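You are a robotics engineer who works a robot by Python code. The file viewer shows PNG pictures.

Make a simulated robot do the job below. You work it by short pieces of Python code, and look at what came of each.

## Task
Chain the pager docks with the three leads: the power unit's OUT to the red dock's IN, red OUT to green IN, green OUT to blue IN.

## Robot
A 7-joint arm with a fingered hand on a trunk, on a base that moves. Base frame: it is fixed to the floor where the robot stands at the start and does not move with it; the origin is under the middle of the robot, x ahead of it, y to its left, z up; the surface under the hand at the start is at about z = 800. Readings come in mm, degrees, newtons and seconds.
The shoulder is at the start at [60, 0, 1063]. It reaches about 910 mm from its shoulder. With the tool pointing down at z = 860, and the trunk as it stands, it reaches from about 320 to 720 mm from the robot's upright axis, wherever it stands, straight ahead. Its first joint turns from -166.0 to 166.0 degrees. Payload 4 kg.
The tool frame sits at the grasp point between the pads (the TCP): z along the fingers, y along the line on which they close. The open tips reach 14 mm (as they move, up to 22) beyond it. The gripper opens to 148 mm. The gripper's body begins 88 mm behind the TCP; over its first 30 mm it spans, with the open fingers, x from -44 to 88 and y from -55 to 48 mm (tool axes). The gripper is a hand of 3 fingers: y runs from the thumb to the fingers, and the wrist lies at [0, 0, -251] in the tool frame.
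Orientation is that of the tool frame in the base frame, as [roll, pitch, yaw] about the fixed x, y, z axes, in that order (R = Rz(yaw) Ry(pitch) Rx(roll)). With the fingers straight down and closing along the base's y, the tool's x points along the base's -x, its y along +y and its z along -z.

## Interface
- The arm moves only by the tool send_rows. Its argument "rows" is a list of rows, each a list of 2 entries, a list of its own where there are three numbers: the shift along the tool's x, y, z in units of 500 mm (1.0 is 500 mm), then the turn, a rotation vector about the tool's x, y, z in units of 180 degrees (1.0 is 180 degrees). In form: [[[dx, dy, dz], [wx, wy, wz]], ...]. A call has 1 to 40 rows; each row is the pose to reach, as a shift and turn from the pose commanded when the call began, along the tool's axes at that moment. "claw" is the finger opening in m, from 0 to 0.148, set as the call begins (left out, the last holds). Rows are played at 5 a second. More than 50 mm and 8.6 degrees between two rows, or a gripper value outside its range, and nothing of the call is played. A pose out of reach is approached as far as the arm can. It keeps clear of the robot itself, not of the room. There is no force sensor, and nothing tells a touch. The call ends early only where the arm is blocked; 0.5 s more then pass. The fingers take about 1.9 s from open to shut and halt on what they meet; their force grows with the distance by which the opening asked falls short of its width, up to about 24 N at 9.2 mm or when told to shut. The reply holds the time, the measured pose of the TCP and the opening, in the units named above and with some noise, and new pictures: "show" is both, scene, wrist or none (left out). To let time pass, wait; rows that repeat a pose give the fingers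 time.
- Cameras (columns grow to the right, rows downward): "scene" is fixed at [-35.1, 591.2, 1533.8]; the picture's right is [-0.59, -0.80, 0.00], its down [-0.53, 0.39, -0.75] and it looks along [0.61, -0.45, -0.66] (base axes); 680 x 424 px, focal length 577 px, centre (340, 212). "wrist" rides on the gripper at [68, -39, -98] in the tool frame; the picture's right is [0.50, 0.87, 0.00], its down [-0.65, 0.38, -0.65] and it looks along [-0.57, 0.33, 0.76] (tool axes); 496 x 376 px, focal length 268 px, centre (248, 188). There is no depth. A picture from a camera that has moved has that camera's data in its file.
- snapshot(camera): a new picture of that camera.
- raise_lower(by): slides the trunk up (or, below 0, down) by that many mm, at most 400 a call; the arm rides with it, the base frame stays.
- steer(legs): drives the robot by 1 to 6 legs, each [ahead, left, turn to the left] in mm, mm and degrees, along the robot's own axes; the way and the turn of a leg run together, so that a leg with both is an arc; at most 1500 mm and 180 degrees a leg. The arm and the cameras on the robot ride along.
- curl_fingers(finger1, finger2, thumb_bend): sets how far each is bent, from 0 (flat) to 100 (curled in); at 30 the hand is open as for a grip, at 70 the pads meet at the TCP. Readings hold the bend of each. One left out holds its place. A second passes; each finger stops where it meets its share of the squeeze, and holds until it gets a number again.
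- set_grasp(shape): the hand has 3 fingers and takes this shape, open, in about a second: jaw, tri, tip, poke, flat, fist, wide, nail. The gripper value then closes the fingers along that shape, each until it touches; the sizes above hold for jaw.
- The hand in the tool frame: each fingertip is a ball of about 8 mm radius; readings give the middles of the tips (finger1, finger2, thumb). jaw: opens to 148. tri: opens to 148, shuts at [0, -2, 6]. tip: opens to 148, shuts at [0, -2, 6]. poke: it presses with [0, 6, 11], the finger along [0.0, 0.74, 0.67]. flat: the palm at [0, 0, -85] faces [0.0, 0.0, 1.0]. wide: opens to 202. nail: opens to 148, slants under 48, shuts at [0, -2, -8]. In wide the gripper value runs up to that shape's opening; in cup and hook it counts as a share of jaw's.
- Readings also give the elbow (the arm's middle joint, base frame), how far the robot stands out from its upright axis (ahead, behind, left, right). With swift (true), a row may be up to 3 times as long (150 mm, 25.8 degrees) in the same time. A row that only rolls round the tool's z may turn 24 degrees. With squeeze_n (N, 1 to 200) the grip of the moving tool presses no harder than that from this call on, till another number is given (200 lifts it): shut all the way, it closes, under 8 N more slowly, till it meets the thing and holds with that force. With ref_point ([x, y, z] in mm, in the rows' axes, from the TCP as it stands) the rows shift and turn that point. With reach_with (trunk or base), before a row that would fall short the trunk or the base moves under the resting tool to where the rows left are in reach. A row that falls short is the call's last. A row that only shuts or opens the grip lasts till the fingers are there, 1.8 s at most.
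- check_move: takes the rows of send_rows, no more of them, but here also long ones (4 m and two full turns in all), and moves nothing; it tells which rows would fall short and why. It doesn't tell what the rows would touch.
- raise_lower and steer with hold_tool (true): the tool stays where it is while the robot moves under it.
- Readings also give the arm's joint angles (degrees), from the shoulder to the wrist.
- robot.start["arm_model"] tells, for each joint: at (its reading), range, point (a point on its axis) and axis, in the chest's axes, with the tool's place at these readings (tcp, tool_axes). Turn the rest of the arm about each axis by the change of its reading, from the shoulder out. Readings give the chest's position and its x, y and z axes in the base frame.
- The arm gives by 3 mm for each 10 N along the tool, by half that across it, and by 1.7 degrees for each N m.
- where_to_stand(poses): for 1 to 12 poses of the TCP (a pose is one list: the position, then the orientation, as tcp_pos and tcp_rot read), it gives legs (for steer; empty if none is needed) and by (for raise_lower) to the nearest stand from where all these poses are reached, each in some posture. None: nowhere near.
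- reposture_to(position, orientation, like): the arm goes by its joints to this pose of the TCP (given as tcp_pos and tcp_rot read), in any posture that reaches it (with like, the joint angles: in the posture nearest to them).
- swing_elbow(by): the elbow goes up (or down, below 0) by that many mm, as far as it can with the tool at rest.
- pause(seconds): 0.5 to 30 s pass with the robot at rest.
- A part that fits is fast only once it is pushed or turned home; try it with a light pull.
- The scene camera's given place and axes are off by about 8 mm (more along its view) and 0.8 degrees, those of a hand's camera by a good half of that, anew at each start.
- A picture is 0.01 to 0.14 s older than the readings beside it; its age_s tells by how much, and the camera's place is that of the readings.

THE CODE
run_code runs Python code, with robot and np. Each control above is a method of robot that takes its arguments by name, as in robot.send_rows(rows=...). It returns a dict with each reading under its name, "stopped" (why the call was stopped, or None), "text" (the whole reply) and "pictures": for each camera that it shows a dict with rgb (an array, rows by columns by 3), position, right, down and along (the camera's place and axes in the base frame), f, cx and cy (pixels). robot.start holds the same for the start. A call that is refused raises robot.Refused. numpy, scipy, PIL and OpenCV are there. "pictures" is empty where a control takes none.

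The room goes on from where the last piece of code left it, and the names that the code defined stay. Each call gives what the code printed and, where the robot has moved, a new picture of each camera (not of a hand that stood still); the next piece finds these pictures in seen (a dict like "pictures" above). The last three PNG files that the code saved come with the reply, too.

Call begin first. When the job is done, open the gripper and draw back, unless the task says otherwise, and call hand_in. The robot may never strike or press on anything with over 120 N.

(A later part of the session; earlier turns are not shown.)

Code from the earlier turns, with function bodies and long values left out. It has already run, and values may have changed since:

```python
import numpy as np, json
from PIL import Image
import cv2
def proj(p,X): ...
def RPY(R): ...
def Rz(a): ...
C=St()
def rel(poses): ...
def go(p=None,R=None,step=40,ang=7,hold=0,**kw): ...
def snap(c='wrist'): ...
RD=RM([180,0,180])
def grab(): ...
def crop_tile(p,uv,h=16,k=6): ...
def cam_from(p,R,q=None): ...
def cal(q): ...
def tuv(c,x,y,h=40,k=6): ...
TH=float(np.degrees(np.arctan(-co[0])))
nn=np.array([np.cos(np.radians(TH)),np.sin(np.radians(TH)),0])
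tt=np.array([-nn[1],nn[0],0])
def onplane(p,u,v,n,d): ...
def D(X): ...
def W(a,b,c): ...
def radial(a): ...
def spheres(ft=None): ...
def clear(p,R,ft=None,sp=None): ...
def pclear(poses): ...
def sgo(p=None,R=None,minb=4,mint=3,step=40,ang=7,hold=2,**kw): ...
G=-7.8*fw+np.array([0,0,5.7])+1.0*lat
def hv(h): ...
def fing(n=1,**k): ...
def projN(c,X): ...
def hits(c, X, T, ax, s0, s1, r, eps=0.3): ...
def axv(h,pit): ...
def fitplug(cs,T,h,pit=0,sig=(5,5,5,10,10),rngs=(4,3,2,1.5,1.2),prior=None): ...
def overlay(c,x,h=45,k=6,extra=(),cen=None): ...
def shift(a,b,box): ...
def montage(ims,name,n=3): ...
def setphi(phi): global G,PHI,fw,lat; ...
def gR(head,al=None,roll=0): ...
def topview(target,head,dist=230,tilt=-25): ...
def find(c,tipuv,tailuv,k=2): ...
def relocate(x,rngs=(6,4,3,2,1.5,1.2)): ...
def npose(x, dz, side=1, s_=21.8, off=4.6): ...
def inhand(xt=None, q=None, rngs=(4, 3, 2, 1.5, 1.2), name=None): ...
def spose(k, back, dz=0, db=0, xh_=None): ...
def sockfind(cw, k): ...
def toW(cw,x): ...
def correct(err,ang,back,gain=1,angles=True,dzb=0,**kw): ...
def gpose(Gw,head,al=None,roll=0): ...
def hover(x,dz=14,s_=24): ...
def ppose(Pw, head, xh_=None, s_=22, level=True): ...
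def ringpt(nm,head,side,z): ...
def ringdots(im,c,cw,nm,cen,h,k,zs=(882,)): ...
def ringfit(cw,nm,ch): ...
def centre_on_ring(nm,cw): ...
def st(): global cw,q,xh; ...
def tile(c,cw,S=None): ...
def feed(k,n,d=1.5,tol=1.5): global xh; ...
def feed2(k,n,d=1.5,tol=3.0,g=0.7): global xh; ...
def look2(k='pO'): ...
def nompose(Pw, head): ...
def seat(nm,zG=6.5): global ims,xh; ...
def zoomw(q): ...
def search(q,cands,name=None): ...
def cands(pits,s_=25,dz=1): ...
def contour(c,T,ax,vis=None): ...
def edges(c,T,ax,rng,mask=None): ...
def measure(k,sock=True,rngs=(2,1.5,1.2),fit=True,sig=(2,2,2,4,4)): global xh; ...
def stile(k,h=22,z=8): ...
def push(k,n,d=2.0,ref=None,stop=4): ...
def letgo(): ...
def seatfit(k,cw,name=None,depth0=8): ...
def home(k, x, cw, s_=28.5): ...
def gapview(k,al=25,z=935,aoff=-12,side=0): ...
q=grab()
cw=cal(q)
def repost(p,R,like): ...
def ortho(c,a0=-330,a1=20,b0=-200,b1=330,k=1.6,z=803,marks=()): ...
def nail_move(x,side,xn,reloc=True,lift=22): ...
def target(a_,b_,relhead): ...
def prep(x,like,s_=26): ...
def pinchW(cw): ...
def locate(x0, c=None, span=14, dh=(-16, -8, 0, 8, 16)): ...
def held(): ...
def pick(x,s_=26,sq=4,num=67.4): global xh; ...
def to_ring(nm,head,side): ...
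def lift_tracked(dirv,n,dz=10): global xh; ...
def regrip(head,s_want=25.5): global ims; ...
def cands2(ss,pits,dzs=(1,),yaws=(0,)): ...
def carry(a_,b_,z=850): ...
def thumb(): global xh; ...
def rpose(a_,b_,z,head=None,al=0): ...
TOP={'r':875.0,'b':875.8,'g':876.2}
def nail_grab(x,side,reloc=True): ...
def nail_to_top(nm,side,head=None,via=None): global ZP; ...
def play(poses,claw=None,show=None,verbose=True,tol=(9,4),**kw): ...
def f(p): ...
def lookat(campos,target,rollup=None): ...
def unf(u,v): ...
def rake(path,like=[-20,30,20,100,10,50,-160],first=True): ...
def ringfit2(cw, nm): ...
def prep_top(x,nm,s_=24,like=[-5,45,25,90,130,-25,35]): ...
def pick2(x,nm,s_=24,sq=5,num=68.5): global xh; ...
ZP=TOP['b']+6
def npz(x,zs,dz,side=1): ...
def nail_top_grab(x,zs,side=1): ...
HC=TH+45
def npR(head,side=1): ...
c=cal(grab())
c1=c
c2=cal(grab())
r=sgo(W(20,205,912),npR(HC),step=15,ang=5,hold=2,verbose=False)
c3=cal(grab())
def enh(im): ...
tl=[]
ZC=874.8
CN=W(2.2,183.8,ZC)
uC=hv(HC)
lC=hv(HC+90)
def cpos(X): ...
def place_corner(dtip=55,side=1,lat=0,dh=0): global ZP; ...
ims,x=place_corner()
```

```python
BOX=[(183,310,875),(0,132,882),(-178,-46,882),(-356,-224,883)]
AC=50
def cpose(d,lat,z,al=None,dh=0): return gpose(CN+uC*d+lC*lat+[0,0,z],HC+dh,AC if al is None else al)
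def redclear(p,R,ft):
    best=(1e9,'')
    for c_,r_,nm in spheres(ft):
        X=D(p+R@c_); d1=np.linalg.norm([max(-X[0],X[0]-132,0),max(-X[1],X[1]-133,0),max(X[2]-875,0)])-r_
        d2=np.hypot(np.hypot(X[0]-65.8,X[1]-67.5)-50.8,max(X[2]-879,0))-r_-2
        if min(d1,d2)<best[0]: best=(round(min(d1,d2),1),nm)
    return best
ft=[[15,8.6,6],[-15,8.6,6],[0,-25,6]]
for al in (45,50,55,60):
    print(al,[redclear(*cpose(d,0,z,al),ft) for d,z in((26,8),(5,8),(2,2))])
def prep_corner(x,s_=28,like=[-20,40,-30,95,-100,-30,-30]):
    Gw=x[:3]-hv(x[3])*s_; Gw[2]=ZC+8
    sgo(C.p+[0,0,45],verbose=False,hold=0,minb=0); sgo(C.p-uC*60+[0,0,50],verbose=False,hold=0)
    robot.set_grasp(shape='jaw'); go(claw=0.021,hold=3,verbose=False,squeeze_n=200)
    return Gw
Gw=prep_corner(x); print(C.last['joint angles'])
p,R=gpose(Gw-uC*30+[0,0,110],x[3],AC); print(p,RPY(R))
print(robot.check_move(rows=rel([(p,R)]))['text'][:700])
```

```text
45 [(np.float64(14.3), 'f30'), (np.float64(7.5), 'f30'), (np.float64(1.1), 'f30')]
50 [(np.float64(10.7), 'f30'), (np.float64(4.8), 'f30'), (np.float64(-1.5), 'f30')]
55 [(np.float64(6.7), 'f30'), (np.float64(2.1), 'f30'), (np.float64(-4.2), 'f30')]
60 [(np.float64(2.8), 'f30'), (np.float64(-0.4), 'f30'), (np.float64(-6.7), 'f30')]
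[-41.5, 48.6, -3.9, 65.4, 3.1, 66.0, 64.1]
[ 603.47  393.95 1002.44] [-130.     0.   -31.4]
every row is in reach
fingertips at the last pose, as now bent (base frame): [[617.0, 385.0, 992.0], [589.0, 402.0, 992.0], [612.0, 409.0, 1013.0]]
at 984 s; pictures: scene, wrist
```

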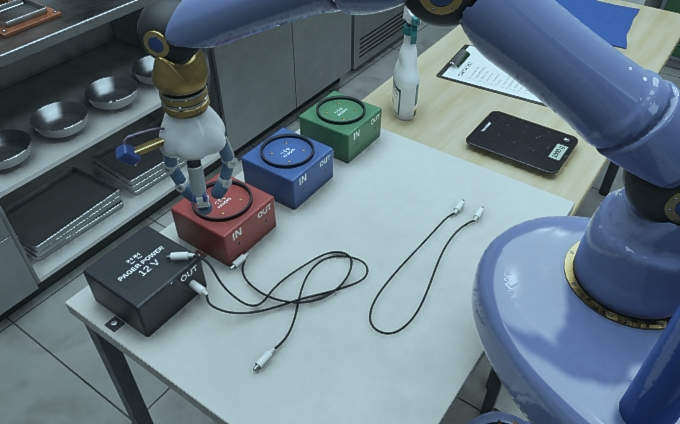

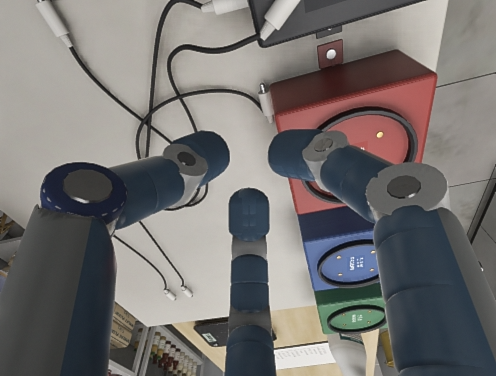

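```python
AC=46
p,R=gpose(Gw-uC*30+[0,0,110],x[3],AC)
repost(p,R,[-20,35,20,100,130,-25,35])
fing(2,thumb_bend=35,finger1=63.5,finger2=63.5)
sgo(*gpose(Gw+[0,0,50],x[3],AC),verbose=False,hold=0); r=sgo(*gpose(Gw+[0,0,16],x[3],AC),minb=-2,step=12); print(r['joint angles'],r['elbow'])
x,c=relocate(x,rngs=(3,2,1.5,1.2)); print(cpos(x[:3]),x[3]-HC)
im=overlay(c,x,h=70,k=5,extra=[CN,CN+nn*20,CN+tt*20]); Image.fromarray(im).save('m.png')
```

```text
t 987.1 tcp [604.7, 394.9, 1002.6] [-134.1, 0.1, -31.3] err [0.89 0.37 0.23] [-0.03  0.14  0.1 ] gap 20.3 bend [64.0, 64.0, 64.0]
[-8.9, 36.4, 30.8, 109.8, 128.3, 5.2, 22.2] [362.9, 53.1, 1400.8] None
fingers [63.0, 63.0, 36.0] [[18.7, 9.6, 5.8], [-18.2, 9.5, 6.2], [-0.4, -75.3, 6.4]] 72.6
clear (np.float64(13.2), 'f150-box0') (np.float64(88.2), 'f150')
t 991.1 tcp [615.6, 420.4, 909.3] [-134.2, 0.1, -31.2] err [-1.56 -0.99  0.93] [-0.12  0.19  0.2 ] gap 72.7 bend [63.0, 63.0, 36.0]
[-24.9, 48.4, 13.2, 103.3, 139.0, 16.1, 15.2] [391.8, 122.8, 1342.7]
plug [631.12 443.63 880.8   54.31  -0.02] {'rear': 0.68, 'front': 0.32, 'end': 0.5, 'side': 0.46, 'root': 0.35, 'cone': 0.68, 'tip': 0.42, 'pin': 0.28}
[52.37 -1.99  6.  ] -9.267581640851873
at 991 s; pictures: scene, wrist, m.png
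```

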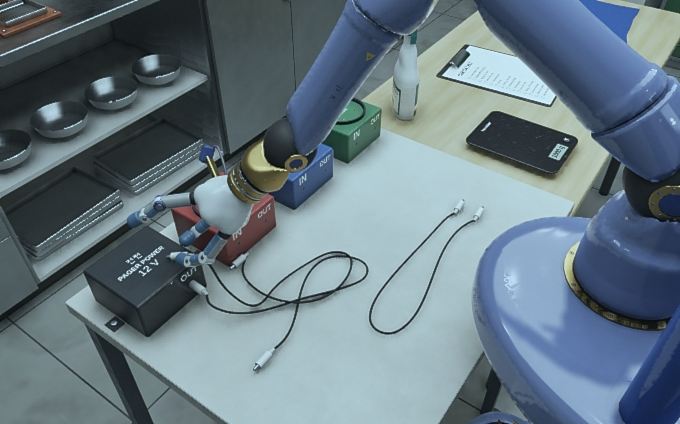

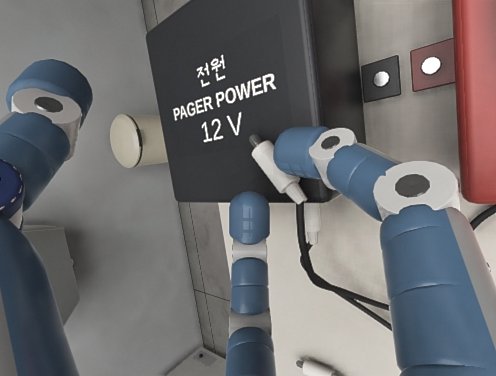

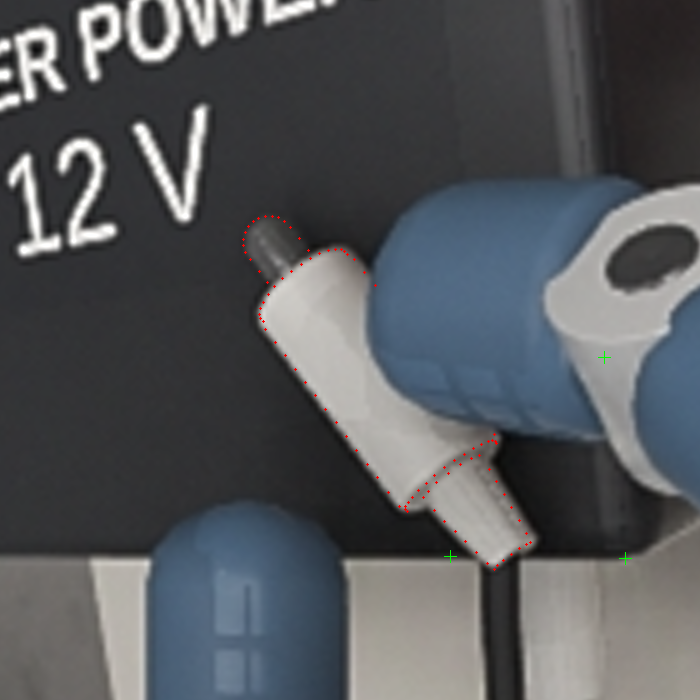

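```python
def cst(show=True):
    # state at the corner: plug fitted in the world, lying on the top
    global xw,cw,q
    q=grab(); cw=cal(q)
    xw,e=fitplug([cw],xw[:3],xw[3],xw[4],sig=(5,4,.6,8,4),rngs=(5,3,2,1.5,1.2),prior=[xw[0],xw[1],ZC+6,xw[3],0])
    Gm=cw['tp']+cw['tR']@G; ax=axv(*xw[3:]); s_=(xw[:3]-Gm)@ax; off=Gm-(xw[:3]-ax*s_)
    print('tip',cpos(xw[:3]),'dh,pit',np.array([xw[3]-HC,xw[4]]),'| G',cpos(Gm),'s',round(s_,1),'G-axis lat,z',np.array([off@hv(xw[3]+90),off[2]]),'|',q['r']['fingertips'],round(max(e.values()),2))
    ims.append(overlay(cw,xw,h=60,k=3,extra=[CN],cen=(250,175)))
    return s_,off
ims=[]; xw=x.copy(); hd=HC-6
Gw=x[:3]-hv(x[3])*28; Gw[2]=ZC
go(*gpose(Gw+[0,0,15],hd,AC),step=4,hold=1,verbose=False); cst()
fing(1,finger1=65.0,finger2=65.0)
go(*gpose(Gw+[0,0,10],hd,AC),step=2,hold=1,verbose=False,squeeze_n=4); cst()
fing(2,finger1=68,finger2=68); cst()
go(C.p-uC*8-lC*1,step=2,hold=1,verbose=False); xw[:3]+=-uC*8-lC*1; cst()
montage(ims,'m',4)
```

```text
tip [50.76 -2.48  6.84] dh,pit [-6.87 -3.94] | G [23.88  3.75 16.41] s 28.0 G-axis lat,z [2.98 7.65] | [[18.7, 9.6, 5.8], [-18.2, 9.5, 6.2], [-0.4, -75.3, 6.4]] 0.68
fingers [65.0, 65.0, 36.0] [[14.6, 8.7, 5.6], [-13.9, 8.7, 6.3], [-0.4, -75.3, 6.4]] 70.4
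tip [51.42 -2.39  5.88] dh,pit [-6.99 -3.64] | G [24.48  3.61  9.21] s 27.6 G-axis lat,z [2.68 1.58] | [[14.7, 8.4, 5.3], [-14.9, 7.2, 6.3], [-0.8, -78.9, 4.9]] 0.67
fingers [66.0, 67.0, 36.0] [[12.7, 7.6, 7.1], [-11.6, 7.5, 7.0], [-0.1, -79.4, 5.7]] 72.0
tip [52.6  -2.28  6.39] dh,pit [-6.25 -2.87] | G [24.51  3.67  9.36] s 28.7 G-axis lat,z [2.85 1.54] | [[12.7, 7.6, 7.1], [-11.6, 7.5, 7.0], [-0.1, -79.4, 5.7]] 0.58
tip [46.32 -2.64  6.31] dh,pit [-6.32 -2.87] | G [17.55  2.67 10.63] s 29.4 G-axis lat,z [2.12 2.85] | [[12.7, 7.6, 7.1], [-11.6, 7.5, 7.0], [-0.1, -79.4, 5.7]] 0.61
at 999 s; pictures: scene, wrist, m.png
```

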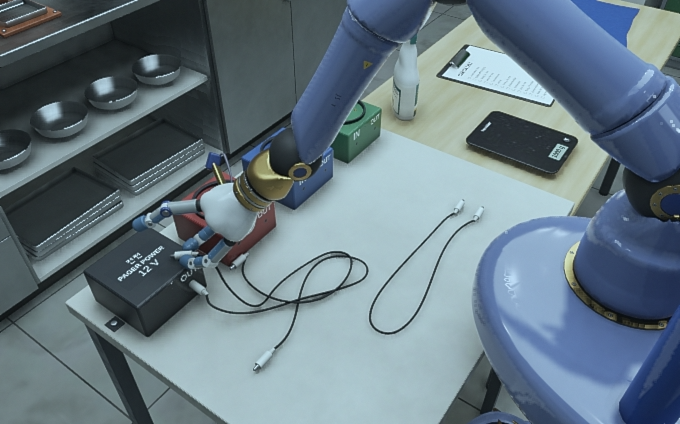

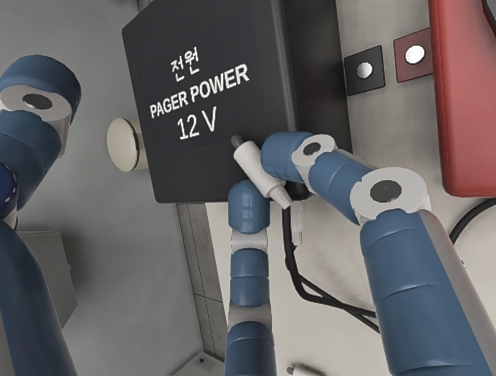

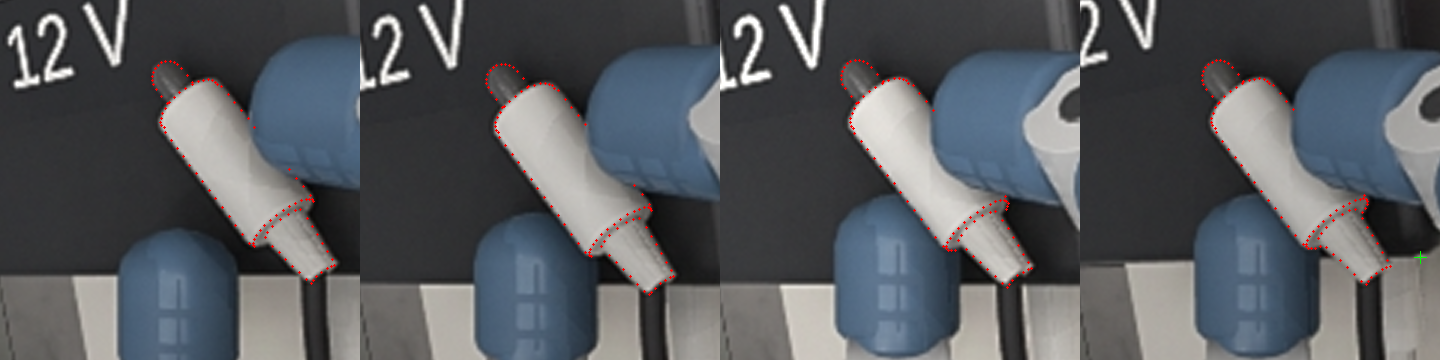

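```python
ims=[]
def w2h(xw,cw):
    Rl=gR(0)@cw['tR'].T; T=Rl@(xw[:3]-cw['tp']); ax=Rl@axv(*xw[3:])
    return np.array([*T,np.degrees(np.arctan2(ax[1],ax[0])),np.degrees(np.arcsin(ax[2]))])
xh,c=inhand(w2h(xw,cw),q,rngs=(2,1.5,1.2))
print('cmd G',cpos(C.p+C.R@G))
go(C.p-uC*6-lC*1.0+[0,0,-0.7],step=2,hold=1,verbose=False); xw[:3]+=-uC*6-lC*1; cst()
go(C.p-uC*3-lC*0.5+[0,0,-0.7],step=2,hold=1,verbose=False); xw[:3]+=-uC*3-lC*.5; cst()
print('cmd G',cpos(C.p+C.R@G)); xh,c=inhand(w2h(xw,cw),q,rngs=(2,1.5,1.2))
Image.fromarray(overlay(cw,xw,h=70,k=6,extra=[CN,CN+nn*20,CN+tt*20],cen=(255,180))).save('m.png')
ps=snap('scene'); Image.fromarray(crop_tile(ps,np.round(proj(ps,CN)),40,8)).save('s.png')
```

```text
in hand: tip rel. pinch [28.19 -2.48 -8.06] yaw,pitch [ -0.24 -11.05] {'rear': 0.44, 'front': 0.39, 'end': 0.5, 'side': 0.36, 'root': 0.51, 'cone': 0.44, 'tip': 0.2, 'pin': 0.37}
cmd G [16.74  1.52 10.  ]
tip [40.16 -3.12  6.5 ] dh,pit [-5.27 -1.44] | G [11.24  1.85  9.69] s 29.3 G-axis lat,z [2.3  2.46] | [[12.7, 7.6, 7.1], [-11.6, 7.5, 7.0], [-0.1, -79.4, 5.7]] 0.52
tip [38.01 -3.63  6.87] dh,pit [-5.09  0.29] | G [8.24 0.73 9.43] s 30.0 G-axis lat,z [1.7  2.71] | [[13.3, 6.1, 6.7], [-12.2, 5.4, 5.7], [-0.1, -79.4, 5.7]] 0.64
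cmd G [7.74 0.02 8.6 ]
in hand: tip rel. pinch [29.29 -1.53 -6.39] yaw,pitch [ 0.74 -7.79] {'rear': 0.47, 'front': 0.37, 'end': 0.45, 'side': 0.38, 'root': 0.69, 'cone': 0.68, 'tip': 0.2, 'pin': 0.28}
at 1001 s; pictures: scene, wrist, m.png, s.png
```

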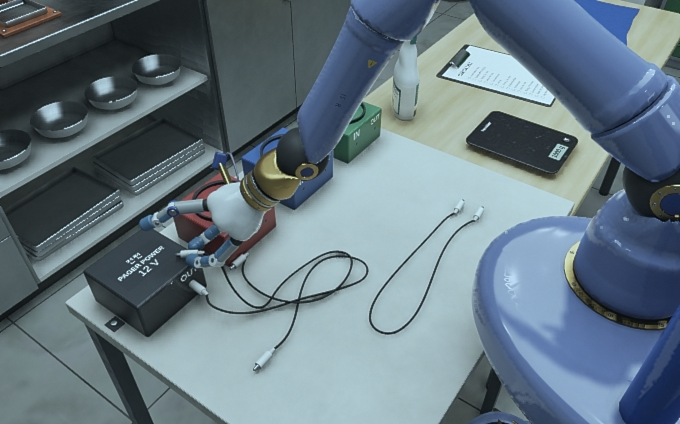

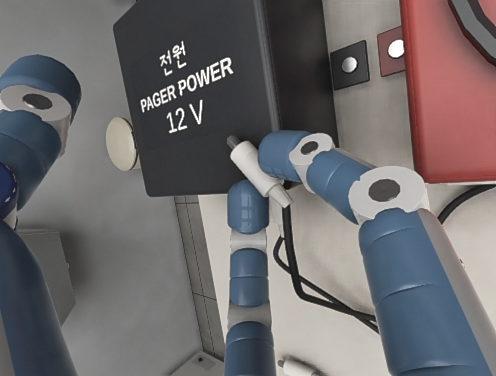

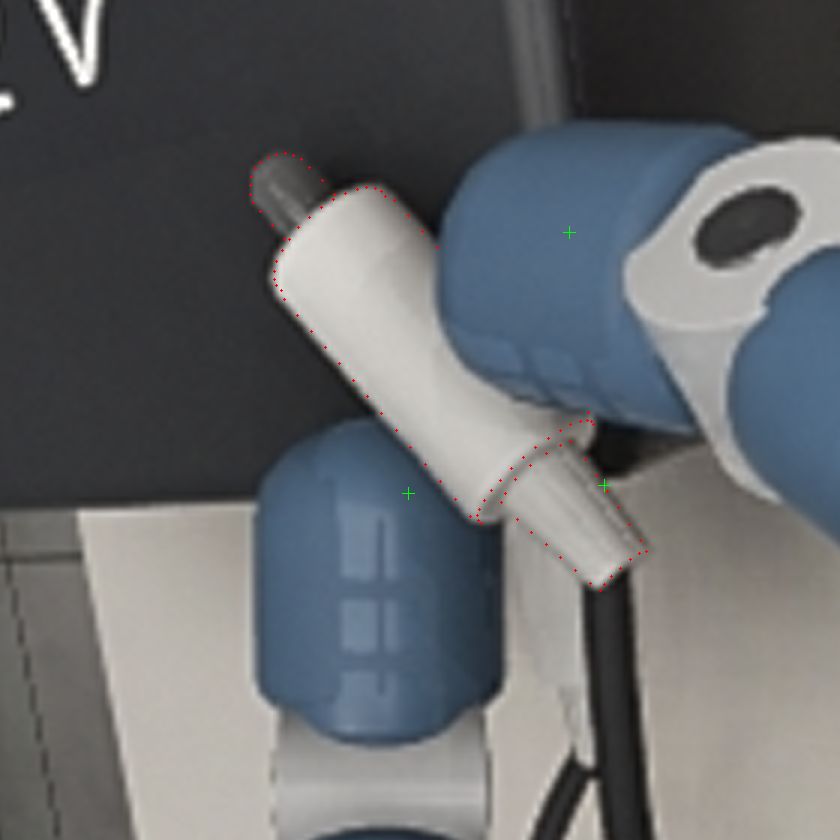

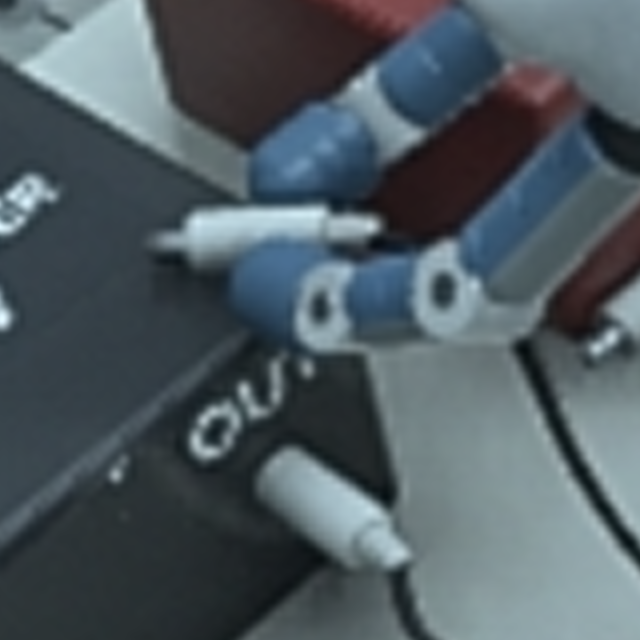

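```python
ims=[]
go(C.p-uC*1.5+[0,0,0.3],step=2,hold=1,verbose=False); xw[:3]+=-uC*1.5
fing(2,thumb_bend=57); fing(1,thumb_bend=62); fing(1,thumb_bend=64.3); cst()
fing(1,finger1=64.8,finger2=64.8); cst()
for i in range(2):
    go(C.p+[0,0,-2],step=1,hold=1,verbose=False); cst(); print('cmd G',cpos(C.p+C.R@G))
montage(ims,'m',4)
```

```text
fingers [66.0, 67.0, 53.0] [[13.3, 6.1, 6.7], [-12.2, 5.4, 5.7], [0.1, -52.8, 9.9]] 44.9
fingers [66.0, 67.0, 58.0] [[13.3, 6.1, 6.7], [-12.2, 5.4, 5.7], [-0.2, -40.1, 9.9]] 32.8
fingers [66.0, 67.0, 62.0] [[13.3, 6.1, 6.7], [-12.2, 5.4, 5.7], [-0.3, -26.7, 8.2]] 20.8
tip [34.98 -5.27  5.96] dh,pit [-5.78 -1.74] | G [ 5.95 -0.14  9.02] s 29.5 G-axis lat,z [2.18 2.16] | [[13.3, 6.1, 6.7], [-12.2, 5.4, 5.7], [0.2, -26.5, 8.1]] 0.73
fingers [65.0, 65.0, 64.0] [[15.0, 7.4, 6.1], [-14.6, 8.2, 5.7], [-0.2, -20.3, 5.8]] 15.8
tip [34.5  -6.43  6.1 ] dh,pit [-8.53  0.23] | G [5.66 0.16 9.78] s 29.5 G-axis lat,z [2.24 3.79] | [[15.1, 8.0, 6.7], [-14.8, 7.1, 7.4], [-0.2, -20.3, 5.8]] 0.56
tip [34.51 -4.67  7.13] dh,pit [-7.82 -0.5 ] | G [5.15 1.59 9.73] s 30.0 G-axis lat,z [2.21 2.34] | [[14.5, 8.0, 7.0], [-14.9, 7.2, 5.4], [-0.3, -18.9, 5.6]] 0.72
cmd G [6.24 0.02 6.9 ]
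tip [35.42 -4.61  6.17] dh,pit [-8.66  0.16] | G [5.49 1.94 8.32] s 30.6 G-axis lat,z [1.97 2.22] | [[15.4, 6.3, 5.9], [-15.0, 6.0, 5.8], [-0.3, -18.9, 5.6]] 0.81
cmd G [6.24 0.02 4.9 ]
at 1010 s; pictures: scene, wrist, m.png
```

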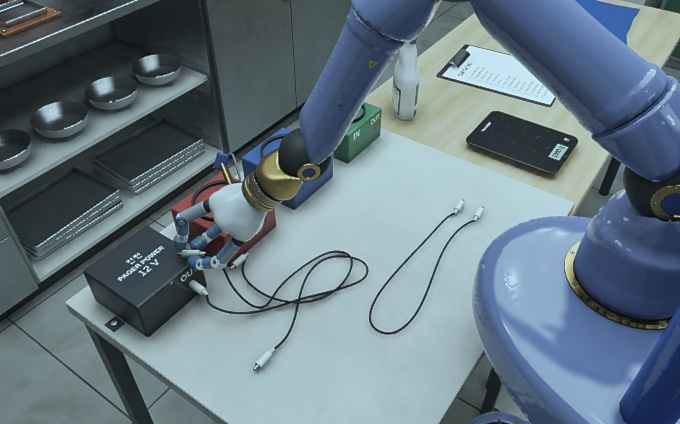

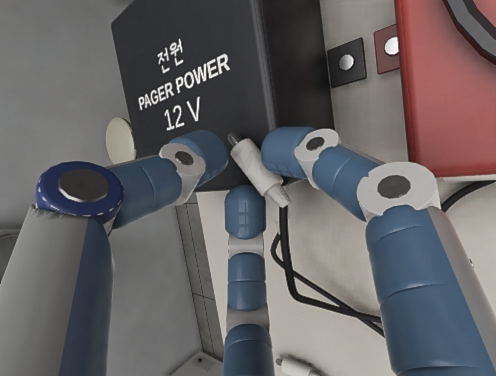

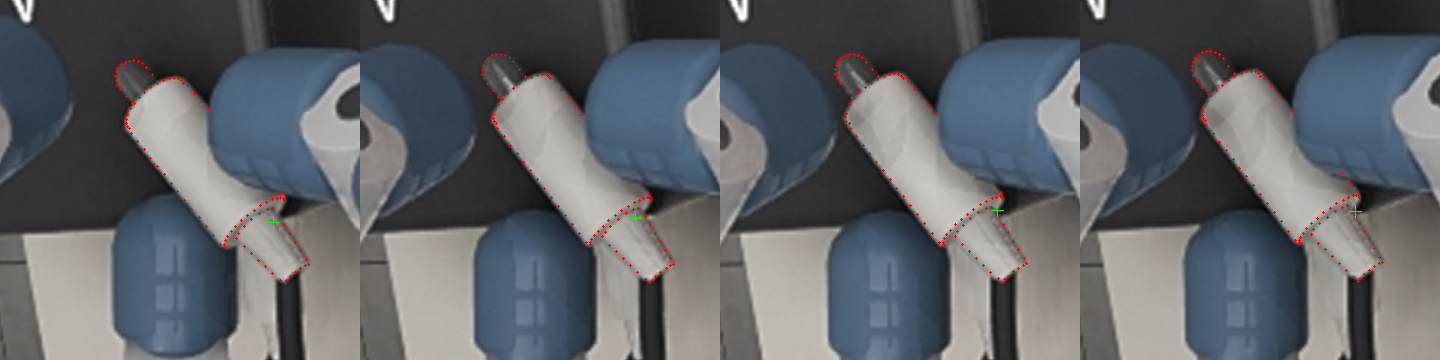

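```python
ims=[]
go(C.p+[0,0,4],step=2,hold=1,verbose=False); fing(2,finger1=63,finger2=63); cst(); print('cmd G',cpos(C.p+C.R@G))
for i in range(3):
    go(C.p+[0,0,-1.8],step=1,hold=1,verbose=False); cst(); print('cmd G',cpos(C.p+C.R@G))
    if cpos(cw['tp']+cw['tR']@G)[2]-cpos(C.p+C.R@G)[2]>2.2: break
montage(ims,'m',4)
ps=snap('scene'); Image.fromarray(crop_tile(ps,np.round(proj(ps,CN)),40,8)).save('s.png')
```

```text
fingers [63.0, 63.0, 63.0] [[18.4, 10.9, 6.6], [-18.6, 10.7, 5.8], [-0.3, -18.9, 5.6]] 20.2
tip [35.58 -6.47  5.98] dh,pit [-8.54  0.04] | G [6.67 0.65 9.52] s 29.6 G-axis lat,z [2.74 3.56] | [[18.4, 10.9, 6.6], [-18.6, 10.7, 5.8], [-0.3, -18.9, 5.6]] 0.61
cmd G [6.24 0.02 8.9 ]
tip [34.82 -5.25  6.09] dh,pit [-8.68 -0.12] | G [6.18 1.97 7.7 ] s 29.4 G-axis lat,z [2.81 1.55] | [[18.4, 10.9, 6.6], [-18.6, 10.7, 5.8], [-0.3, -18.9, 5.6]] 0.69
cmd G [6.24 0.02 7.1 ]
tip [35.05 -5.8   6.13] dh,pit [-8.64 -0.36] | G [6.6  1.45 5.97] s 29.2 G-axis lat,z [ 2.89 -0.34] | [[18.4, 10.9, 6.6], [-18.6, 10.7, 5.8], [-0.3, -18.9, 5.6]] 0.52
cmd G [6.24 0.02 5.3 ]
tip [35.05 -6.39  6.55] dh,pit [-8.85 -0.19] | G [6.11 1.01 4.92] s 29.7 G-axis lat,z [ 2.85 -1.73] | [[18.4, 10.9, 6.6], [-18.1, 11.1, 5.6], [-0.3, -18.9, 5.6]] 0.49
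cmd G [6.24 0.02 3.5 ]
at 1016 s; pictures: scene, wrist, m.png, s.png
```

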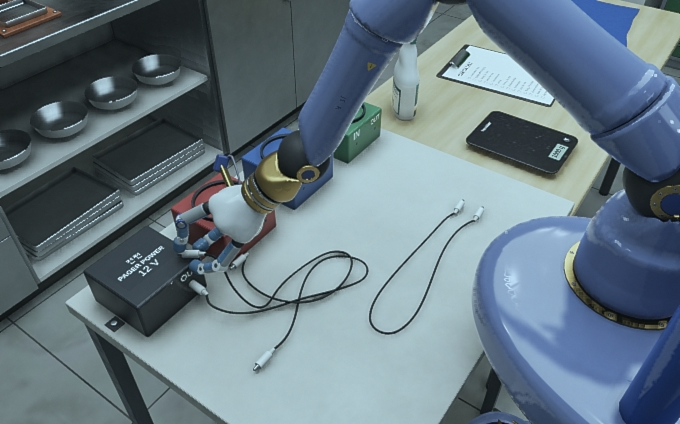

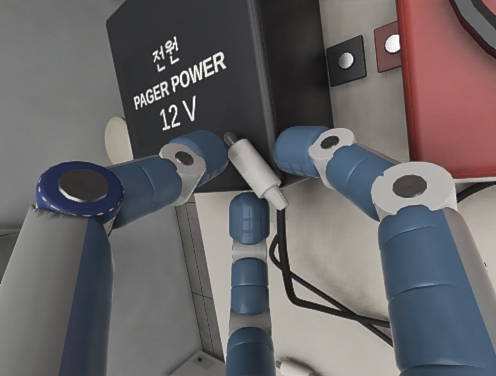

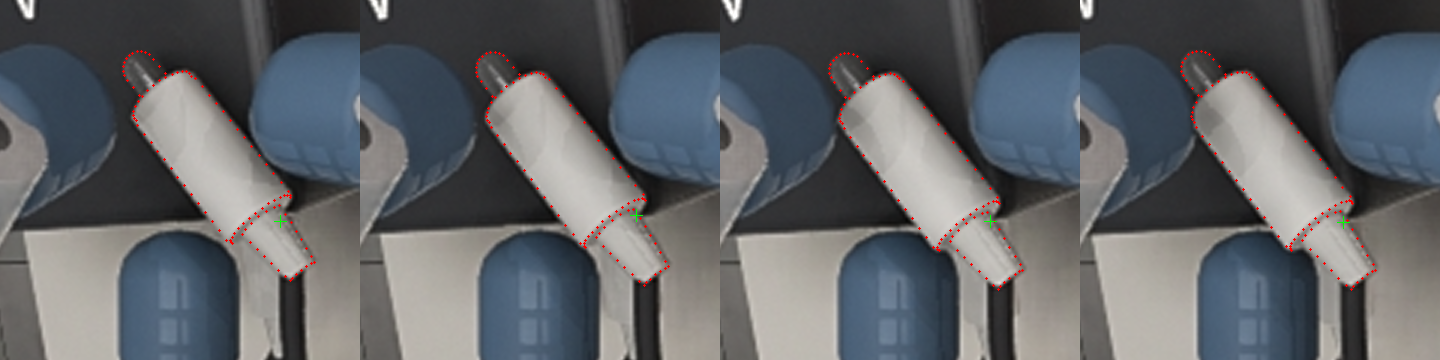

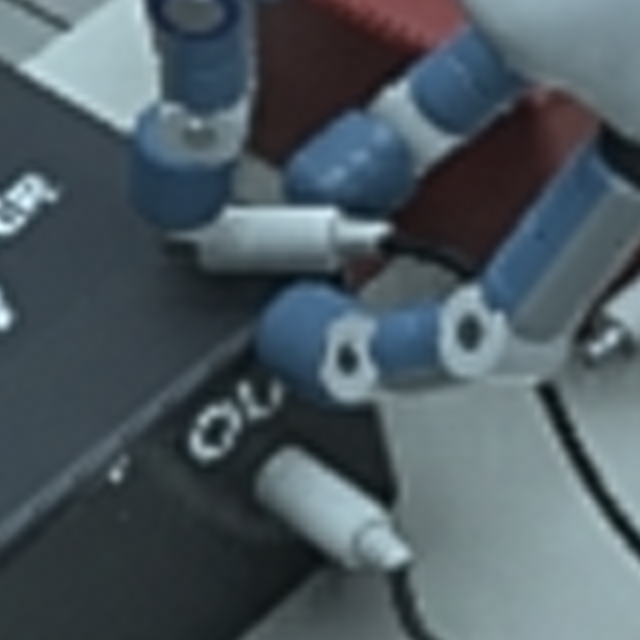

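```python
ims=[]
go(C.p-uC*0.7-lC*0.7+[0,0,0.7],step=1,hold=1,verbose=False,squeeze_n=4)
for b in (66,67,68,69):
    r=fing(1,thumb_bend=b)
    if b>=67: cst()
u_=hv(xw[3]); go(C.p-u_*3,step=1,hold=1,verbose=False); xw[:3]-=u_*2; cst(); print('cmd G',cpos(C.p+C.R@G))
montage(ims,'m',4)
ps=snap('scene'); Image.fromarray(crop_tile(ps,np.round(proj(ps,CN)),40,8)).save('s.png')
```

```text
fingers [63.0, 63.0, 66.0] [[18.4, 10.9, 6.6], [-19.2, 11.0, 5.9], [-0.6, -15.6, 5.2]] 16.7
fingers [63.0, 63.0, 67.0] [[18.4, 10.9, 6.6], [-19.2, 11.0, 5.9], [0.2, -12.7, 6.5]] 15.3
tip [34.63 -5.53  6.03] dh,pit [-8.97 -0.24] | G [5.26 0.81 4.8 ] s 30.0 G-axis lat,z [ 1.68 -1.36] | [[18.4, 10.9, 6.6], [-19.2, 11.0, 5.9], [0.2, -12.7, 6.5]] 0.69
fingers [63.0, 63.0, 67.0] [[18.4, 10.9, 6.6], [-18.0, 11.0, 5.1], [0.2, -12.7, 6.5]] 14.5
tip [34.48 -5.52  6.07] dh,pit [-8.73 -0.41] | G [5.25 0.78 5.21] s 29.8 G-axis lat,z [ 1.78 -1.08] | [[18.4, 10.9, 6.6], [-18.0, 11.0, 5.1], [0.5, -11.7, 6.5]] 0.56
fingers [63.0, 63.0, 69.0] [[18.4, 10.9, 6.6], [-18.0, 11.0, 5.1], [0.6, -10.2, 6.6]] 12.7
tip [34.57 -5.42  6.28] dh,pit [-8.95 -0.31] | G [5.74 0.79 6.22] s 29.4 G-axis lat,z [ 1.65 -0.22] | [[18.4, 10.9, 6.6], [-18.0, 11.0, 5.1], [0.6, -10.2, 6.6]] 0.52
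tip [33.96 -6.78  6.36] dh,pit [-9.11 -0.18] | G [ 3.01 -0.2   5.55] s 31.6 G-axis lat,z [ 1.6  -0.91] | [[18.4, 10.9, 6.6], [-18.0, 11.0, 5.1], [0.3, -11.5, 7.2]] 0.67
cmd G [ 2.58 -0.21  4.2 ]
at 1023 s; pictures: scene, wrist, m.png, s.png
```

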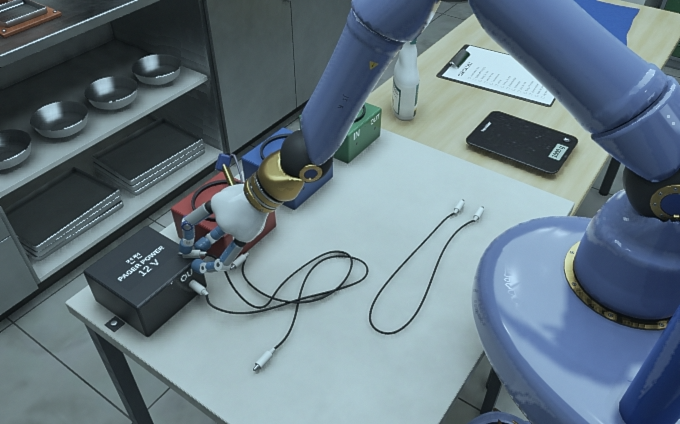

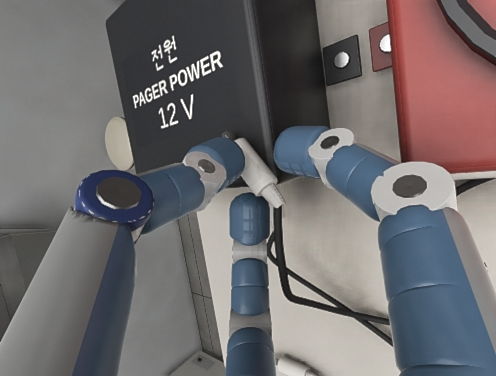

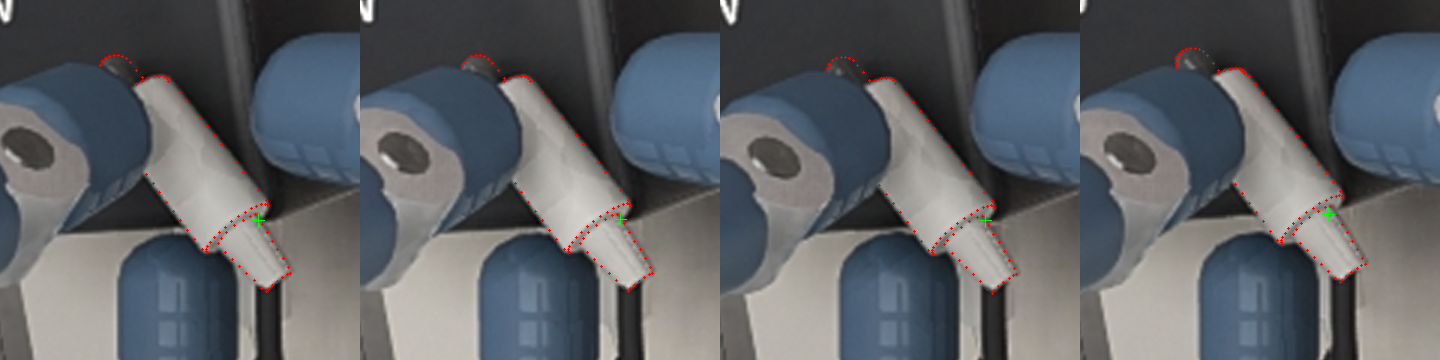

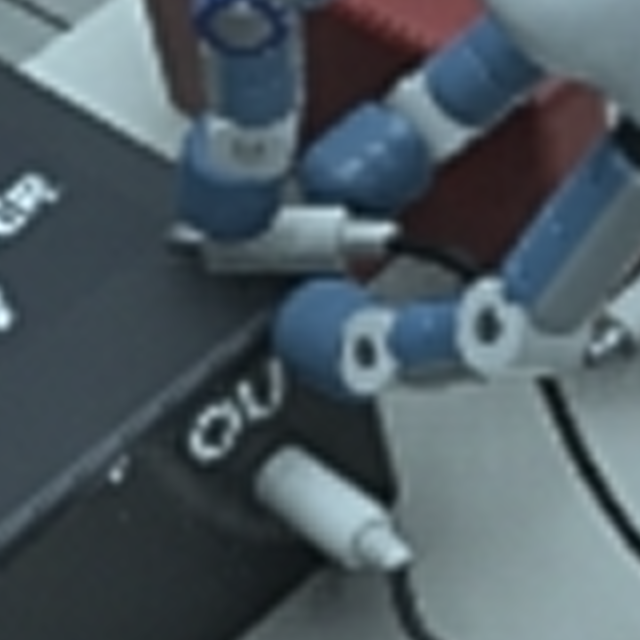

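```python
ims=[]
for i in range(2):
    go(C.p-u_*1.5,step=1,hold=1,verbose=False); xw[:3]-=u_*.7; cst(); print('cmd G',cpos(C.p+C.R@G))
montage(ims,'m',2)
ps=snap('scene'); Image.fromarray(crop_tile(ps,np.round(proj(ps,CN)),40,8)).save('s.png')
```

```text
tip [29.56 -4.17  5.96] dh,pit [ -0.01 -11.74] | G [0.21 1.35 5.79] s 28.7 G-axis lat,z [ 5.52 -6.01] | [[18.4, 10.9, 6.6], [-18.0, 11.0, 5.1], [0.0, -9.1, 5.7]] 0.66
cmd G [1.09 0.02 4.2 ]
tip [26.93 -4.36  5.61] dh,pit [  2.06 -14.97] | G [-0.71  0.86  5.45] s 26.5 G-axis lat,z [ 6.2 -7. ] | [[18.4, 10.9, 6.6], [-18.0, 11.0, 5.1], [-0.1, -9.8, 6.1]] 0.61
cmd G [-0.39  0.26  4.2 ]
at 1025 s; pictures: scene, wrist, m.png, s.png
```

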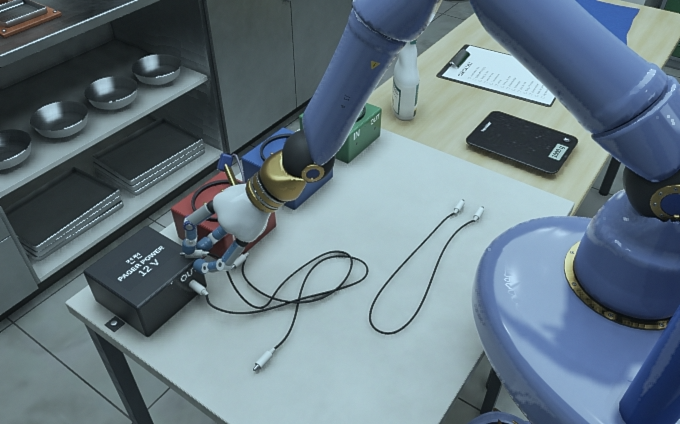

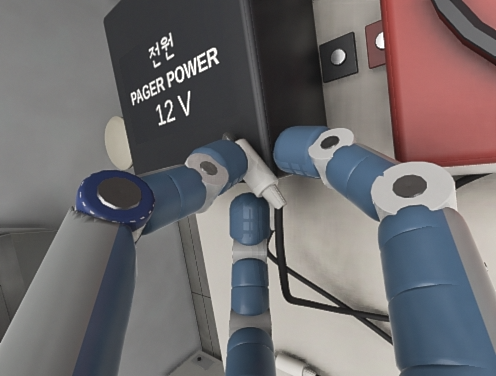

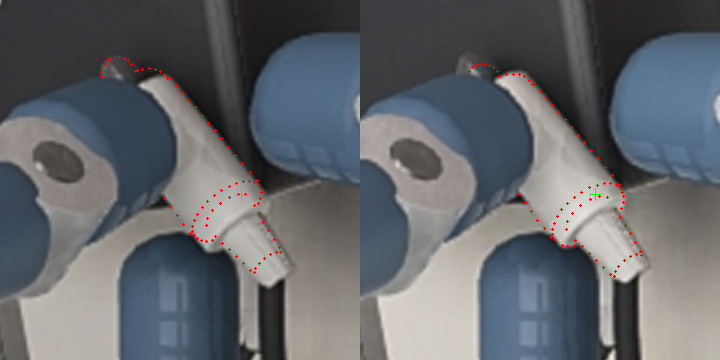

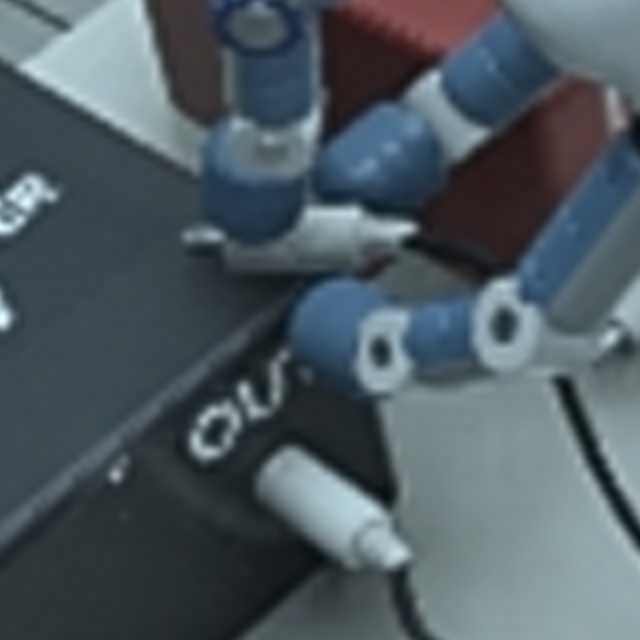

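```python
ims=[]
xw=np.array([*(CN+uC*29.5-lC*5+[0,0,6]),HC-8.5,0]); cst()
go(C.p+[0,0,-0.7],step=1,hold=1,verbose=False)
for b in (65,66.5,68):
    fing(1,finger1=b,finger2=b); cst()
montage(ims,'m',4)
ps=snap('scene'); Image.fromarray(crop_tile(ps,np.round(proj(ps,CN)),40,8)).save('s.png')
```

```text
tip [29.71 -5.42  6.23] dh,pit [-8.71 -0.01] | G [-0.71  0.86  5.45] s 31.0 G-axis lat,z [ 1.6  -0.78] | [[18.4, 10.9, 6.6], [-18.0, 11.0, 5.1], [-0.1, -9.8, 6.1]] 0.72
fingers [65.0, 64.0, 69.0] [[14.9, 8.7, 5.5], [-16.3, 9.2, 6.1], [-0.1, -9.8, 6.1]] 9.1
tip [29.89 -5.36  6.13] dh,pit [-9.19  0.4 ] | G [-0.71  0.86  5.5 ] s 31.2 G-axis lat,z [ 1.25 -0.41] | [[14.9, 8.7, 5.5], [-15.4, 9.2, 6.4], [-0.1, -9.8, 6.1]] 0.74
fingers [66.0, 66.0, 69.0] [[14.3, 8.0, 6.0], [-14.2, 7.3, 6.1], [-0.1, -9.8, 6.1]] 7.6
tip [29.99 -5.38  6.08] dh,pit [-9.64  0.67] | G [-0.72  0.86  5.45] s 31.3 G-axis lat,z [ 1.01 -0.27] | [[14.3, 8.0, 6.0], [-14.2, 7.3, 6.1], [-0.1, -9.8, 6.1]] 0.69
fingers [66.0, 66.0, 69.0] [[13.1, 7.0, 6.7], [-13.1, 6.7, 7.1], [-0.1, -9.8, 6.1]] 6.9
tip [30.72 -5.19  5.95] dh,pit [-8.65  0.17] | G [-0.17  1.47  5.02] s 31.5 G-axis lat,z [ 1.93 -0.84] | [[12.8, 7.7, 7.3], [-11.7, 6.9, 6.4], [-0.1, -9.8, 6.1]] 0.8
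at 1030 s; pictures: scene, wrist, m.png, s.png
```

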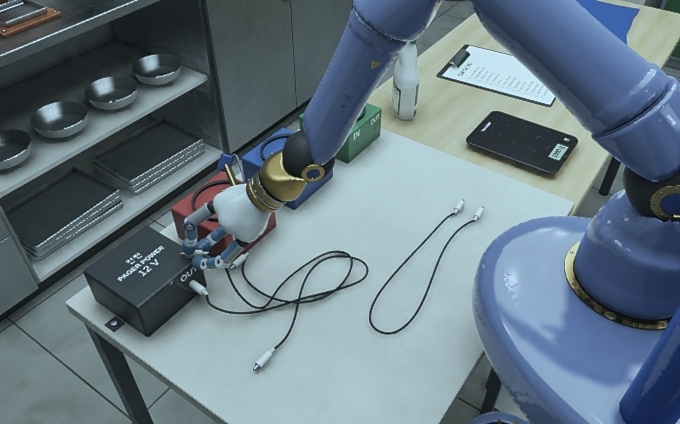

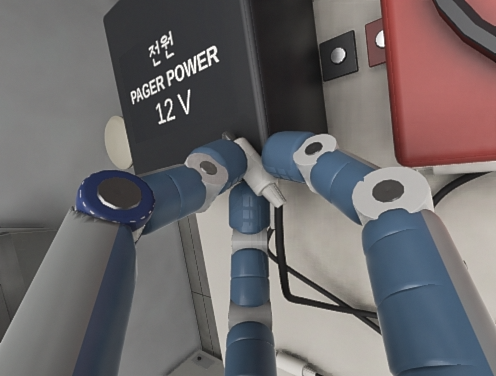

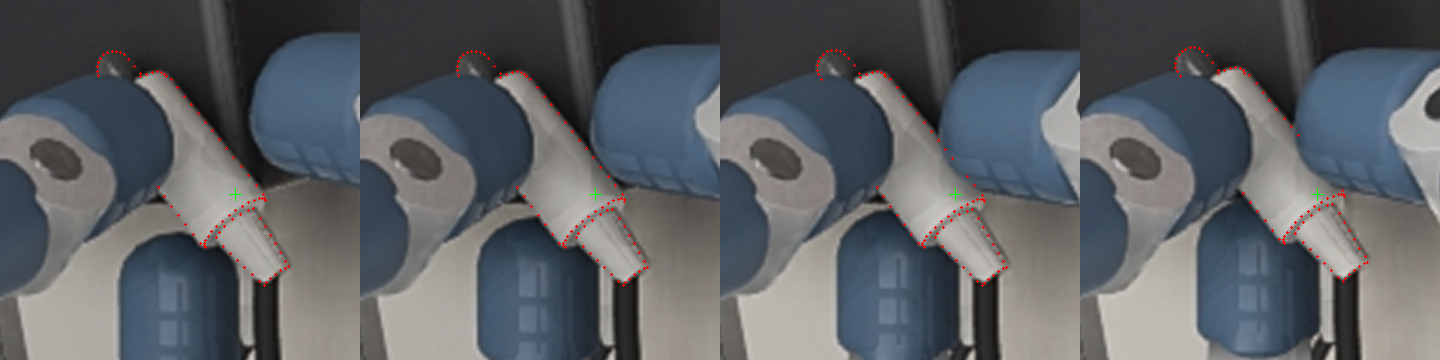

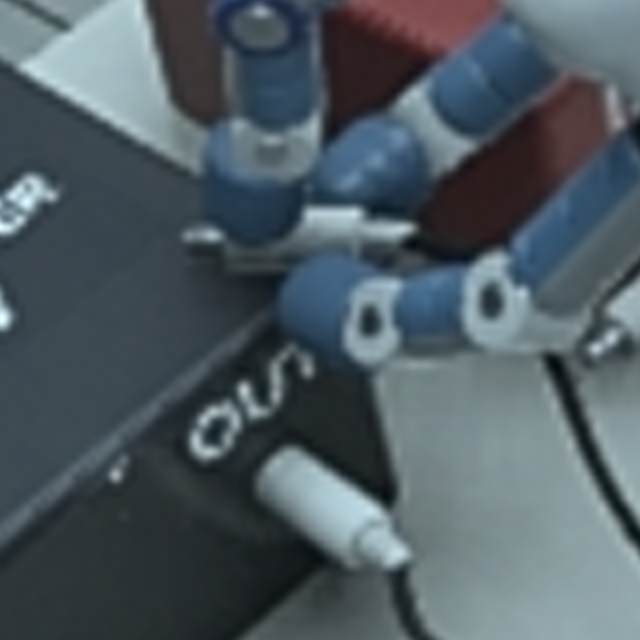

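```python
ims=[]
go(C.p-u_*3,step=1,hold=1,verbose=False); xw[:3]-=u_*2.8; cst()
fing(1,finger1=65,finger2=65); fing(1,thumb_bend=65); go(C.p+[0,0,-0.7],step=1,hold=1,verbose=False); cst()
go(C.p+u_*3,step=1,hold=1,verbose=False); cst(); print('cmd G',cpos(C.p+C.R@G))
montage(ims,'m',3)
ps=snap('scene'); Image.fromarray(crop_tile(ps,np.round(proj(ps,CN)),40,8)).save('s.png')
```

```text
tip [26.97 -3.85  5.96] dh,pit [-7.46  0.15] | G [-4.23  2.3   5.03] s 31.7 G-axis lat,z [ 2.05 -0.84] | [[13.3, 6.3, 6.3], [-11.7, 8.4, 7.0], [-0.1, -9.8, 6.1]] 0.54
fingers [66.0, 65.0, 69.0] [[12.6, 7.9, 7.1], [-14.0, 8.9, 7.0], [0.0, -11.1, 7.0]] 7.8
fingers [66.0, 65.0, 66.0] [[13.7, 6.6, 6.9], [-14.0, 8.9, 7.0], [0.1, -17.2, 6.5]] 12.6
tip [27.37 -5.37  6.03] dh,pit [-8.83 -3.58] | G [-2.64  1.52  2.58] s 30.4 G-axis lat,z [ 2.2  -5.36] | [[16.3, 8.7, 7.3], [-15.2, 8.8, 6.6], [-0.1, -18.0, 6.1]] 0.83
tip [29.69 -6.02  6.1 ] dh,pit [-10.71  -2.06] | G [-0.37  1.07  2.88] s 30.7 G-axis lat,z [ 1.38 -4.33] | [[16.0, 7.9, 5.6], [-15.2, 8.8, 6.6], [-0.1, -18.0, 6.1]] 0.47
cmd G [-0.39  0.26  2.8 ]
at 1036 s; pictures: scene, wrist, m.png, s.png
```

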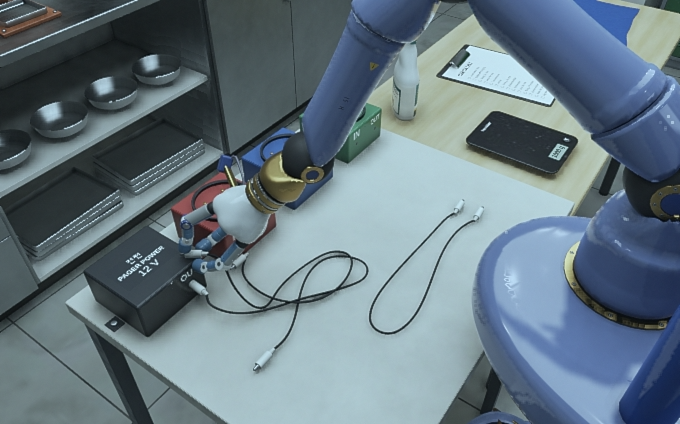

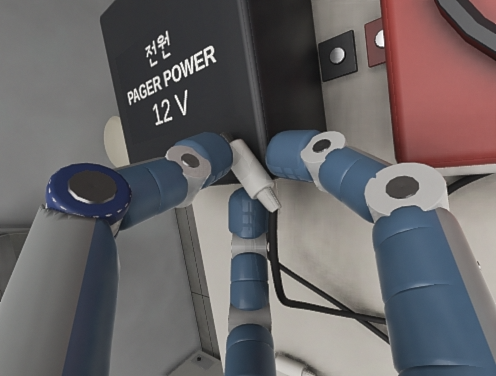

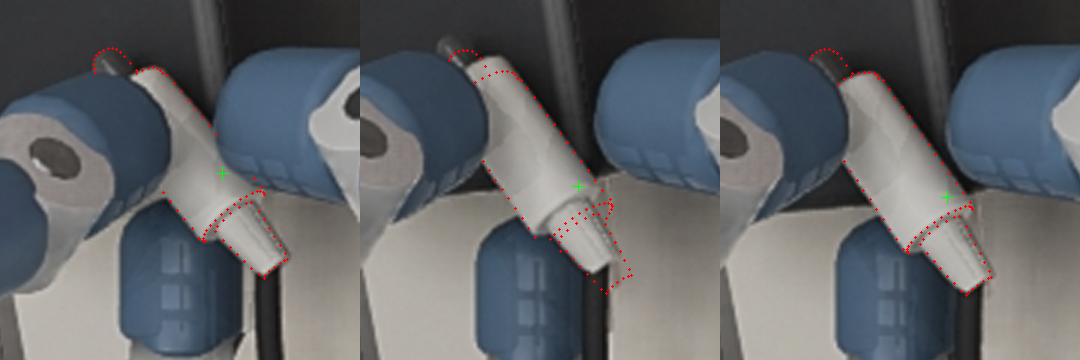

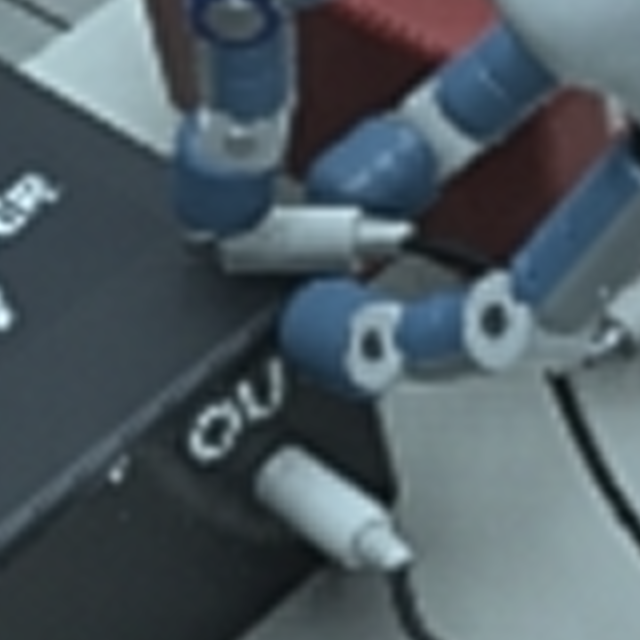

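```python
ims=[]
fing(1,thumb_bend=67); fing(1,thumb_bend=68.5); cst()
fing(1,finger1=67,finger2=67); fing(1,finger1=68.5,finger2=68.5); cst()
xh=w2h(xw,cw)
r=go(C.p+[0,0,5],step=1.5,hold=1,verbose=False); q=grab(); xh,c=inhand(xh,q); ims.append(overlay(c,xh,h=60,k=3,cen=(250,175))); print(q['r']['fingertips'])
r=go(C.p+[0,0,9]+uC*4,step=2,hold=1,verbose=False); q=grab(); xh,c=inhand(xh,q); ims.append(overlay(c,xh,h=60,k=3,cen=(250,175))); print(q['r']['fingertips'])
montage(ims,'m',4)
ps=snap('scene'); Image.fromarray(crop_tile(ps,np.round(proj(ps,CN)),40,8)).save('s.png')
```

```text
fingers [65.0, 64.0, 68.0] [[16.0, 7.9, 5.6], [-15.2, 8.8, 6.6], [0.6, -13.8, 7.2]] 11.7
fingers [65.0, 64.0, 68.0] [[16.0, 7.9, 5.6], [-15.2, 8.8, 6.6], [0.2, -12.5, 7.1]] 10.6
tip [28.37 -5.24  6.16] dh,pit [-9.87 -0.31] | G [-0.16  1.39  4.16] s 29.2 G-axis lat,z [ 1.64 -2.16] | [[16.0, 7.9, 5.6], [-15.2, 8.8, 6.6], [-0.6, -11.8, 5.9]] 0.71
fingers [66.0, 66.0, 68.0] [[13.0, 8.3, 6.3], [-12.8, 6.2, 6.7], [-0.6, -11.8, 5.9]] 8.8
fingers [66.0, 66.0, 68.0] [[11.6, 6.6, 6.1], [-13.5, 6.8, 7.3], [0.3, -13.2, 7.1]] 7.9
tip [28.6  -5.07  5.94] dh,pit [-11.09   0.49] | G [-0.61  1.63  3.95] s 30.0 G-axis lat,z [ 0.95 -1.73] | [[11.6, 6.6, 6.1], [-13.5, 6.8, 7.3], [0.3, -13.2, 7.1]] 0.67
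in hand: tip rel. pinch [27.97 -3.59 -6.82] yaw,pitch [ -5.68 -17.05] {'rear': 0.76, 'front': 0.32, 'end': 0.67, 'side': 0.53, 'root': 0.39, 'cone': 0.7, 'tip': 0.24, 'pin': 0.24}
[[10.8, 8.4, 6.1], [-14.4, 8.0, 7.0], [-0.1, -10.4, 5.9]]
in hand: tip rel. pinch [27.7  -3.93 -7.79] yaw,pitch [ -7.26 -18.27] {'rear': 0.63, 'front': 0.33, 'end': 0.74, 'side': 0.54, 'root': 0.66, 'cone': 0.68, 'tip': 0.19, 'pin': 0.36}
[[10.8, 8.4, 6.1], [-14.4, 8.0, 7.0], [-0.1, -10.4, 5.9]]
at 1044 s; pictures: scene, wrist, m.png, s.png
```

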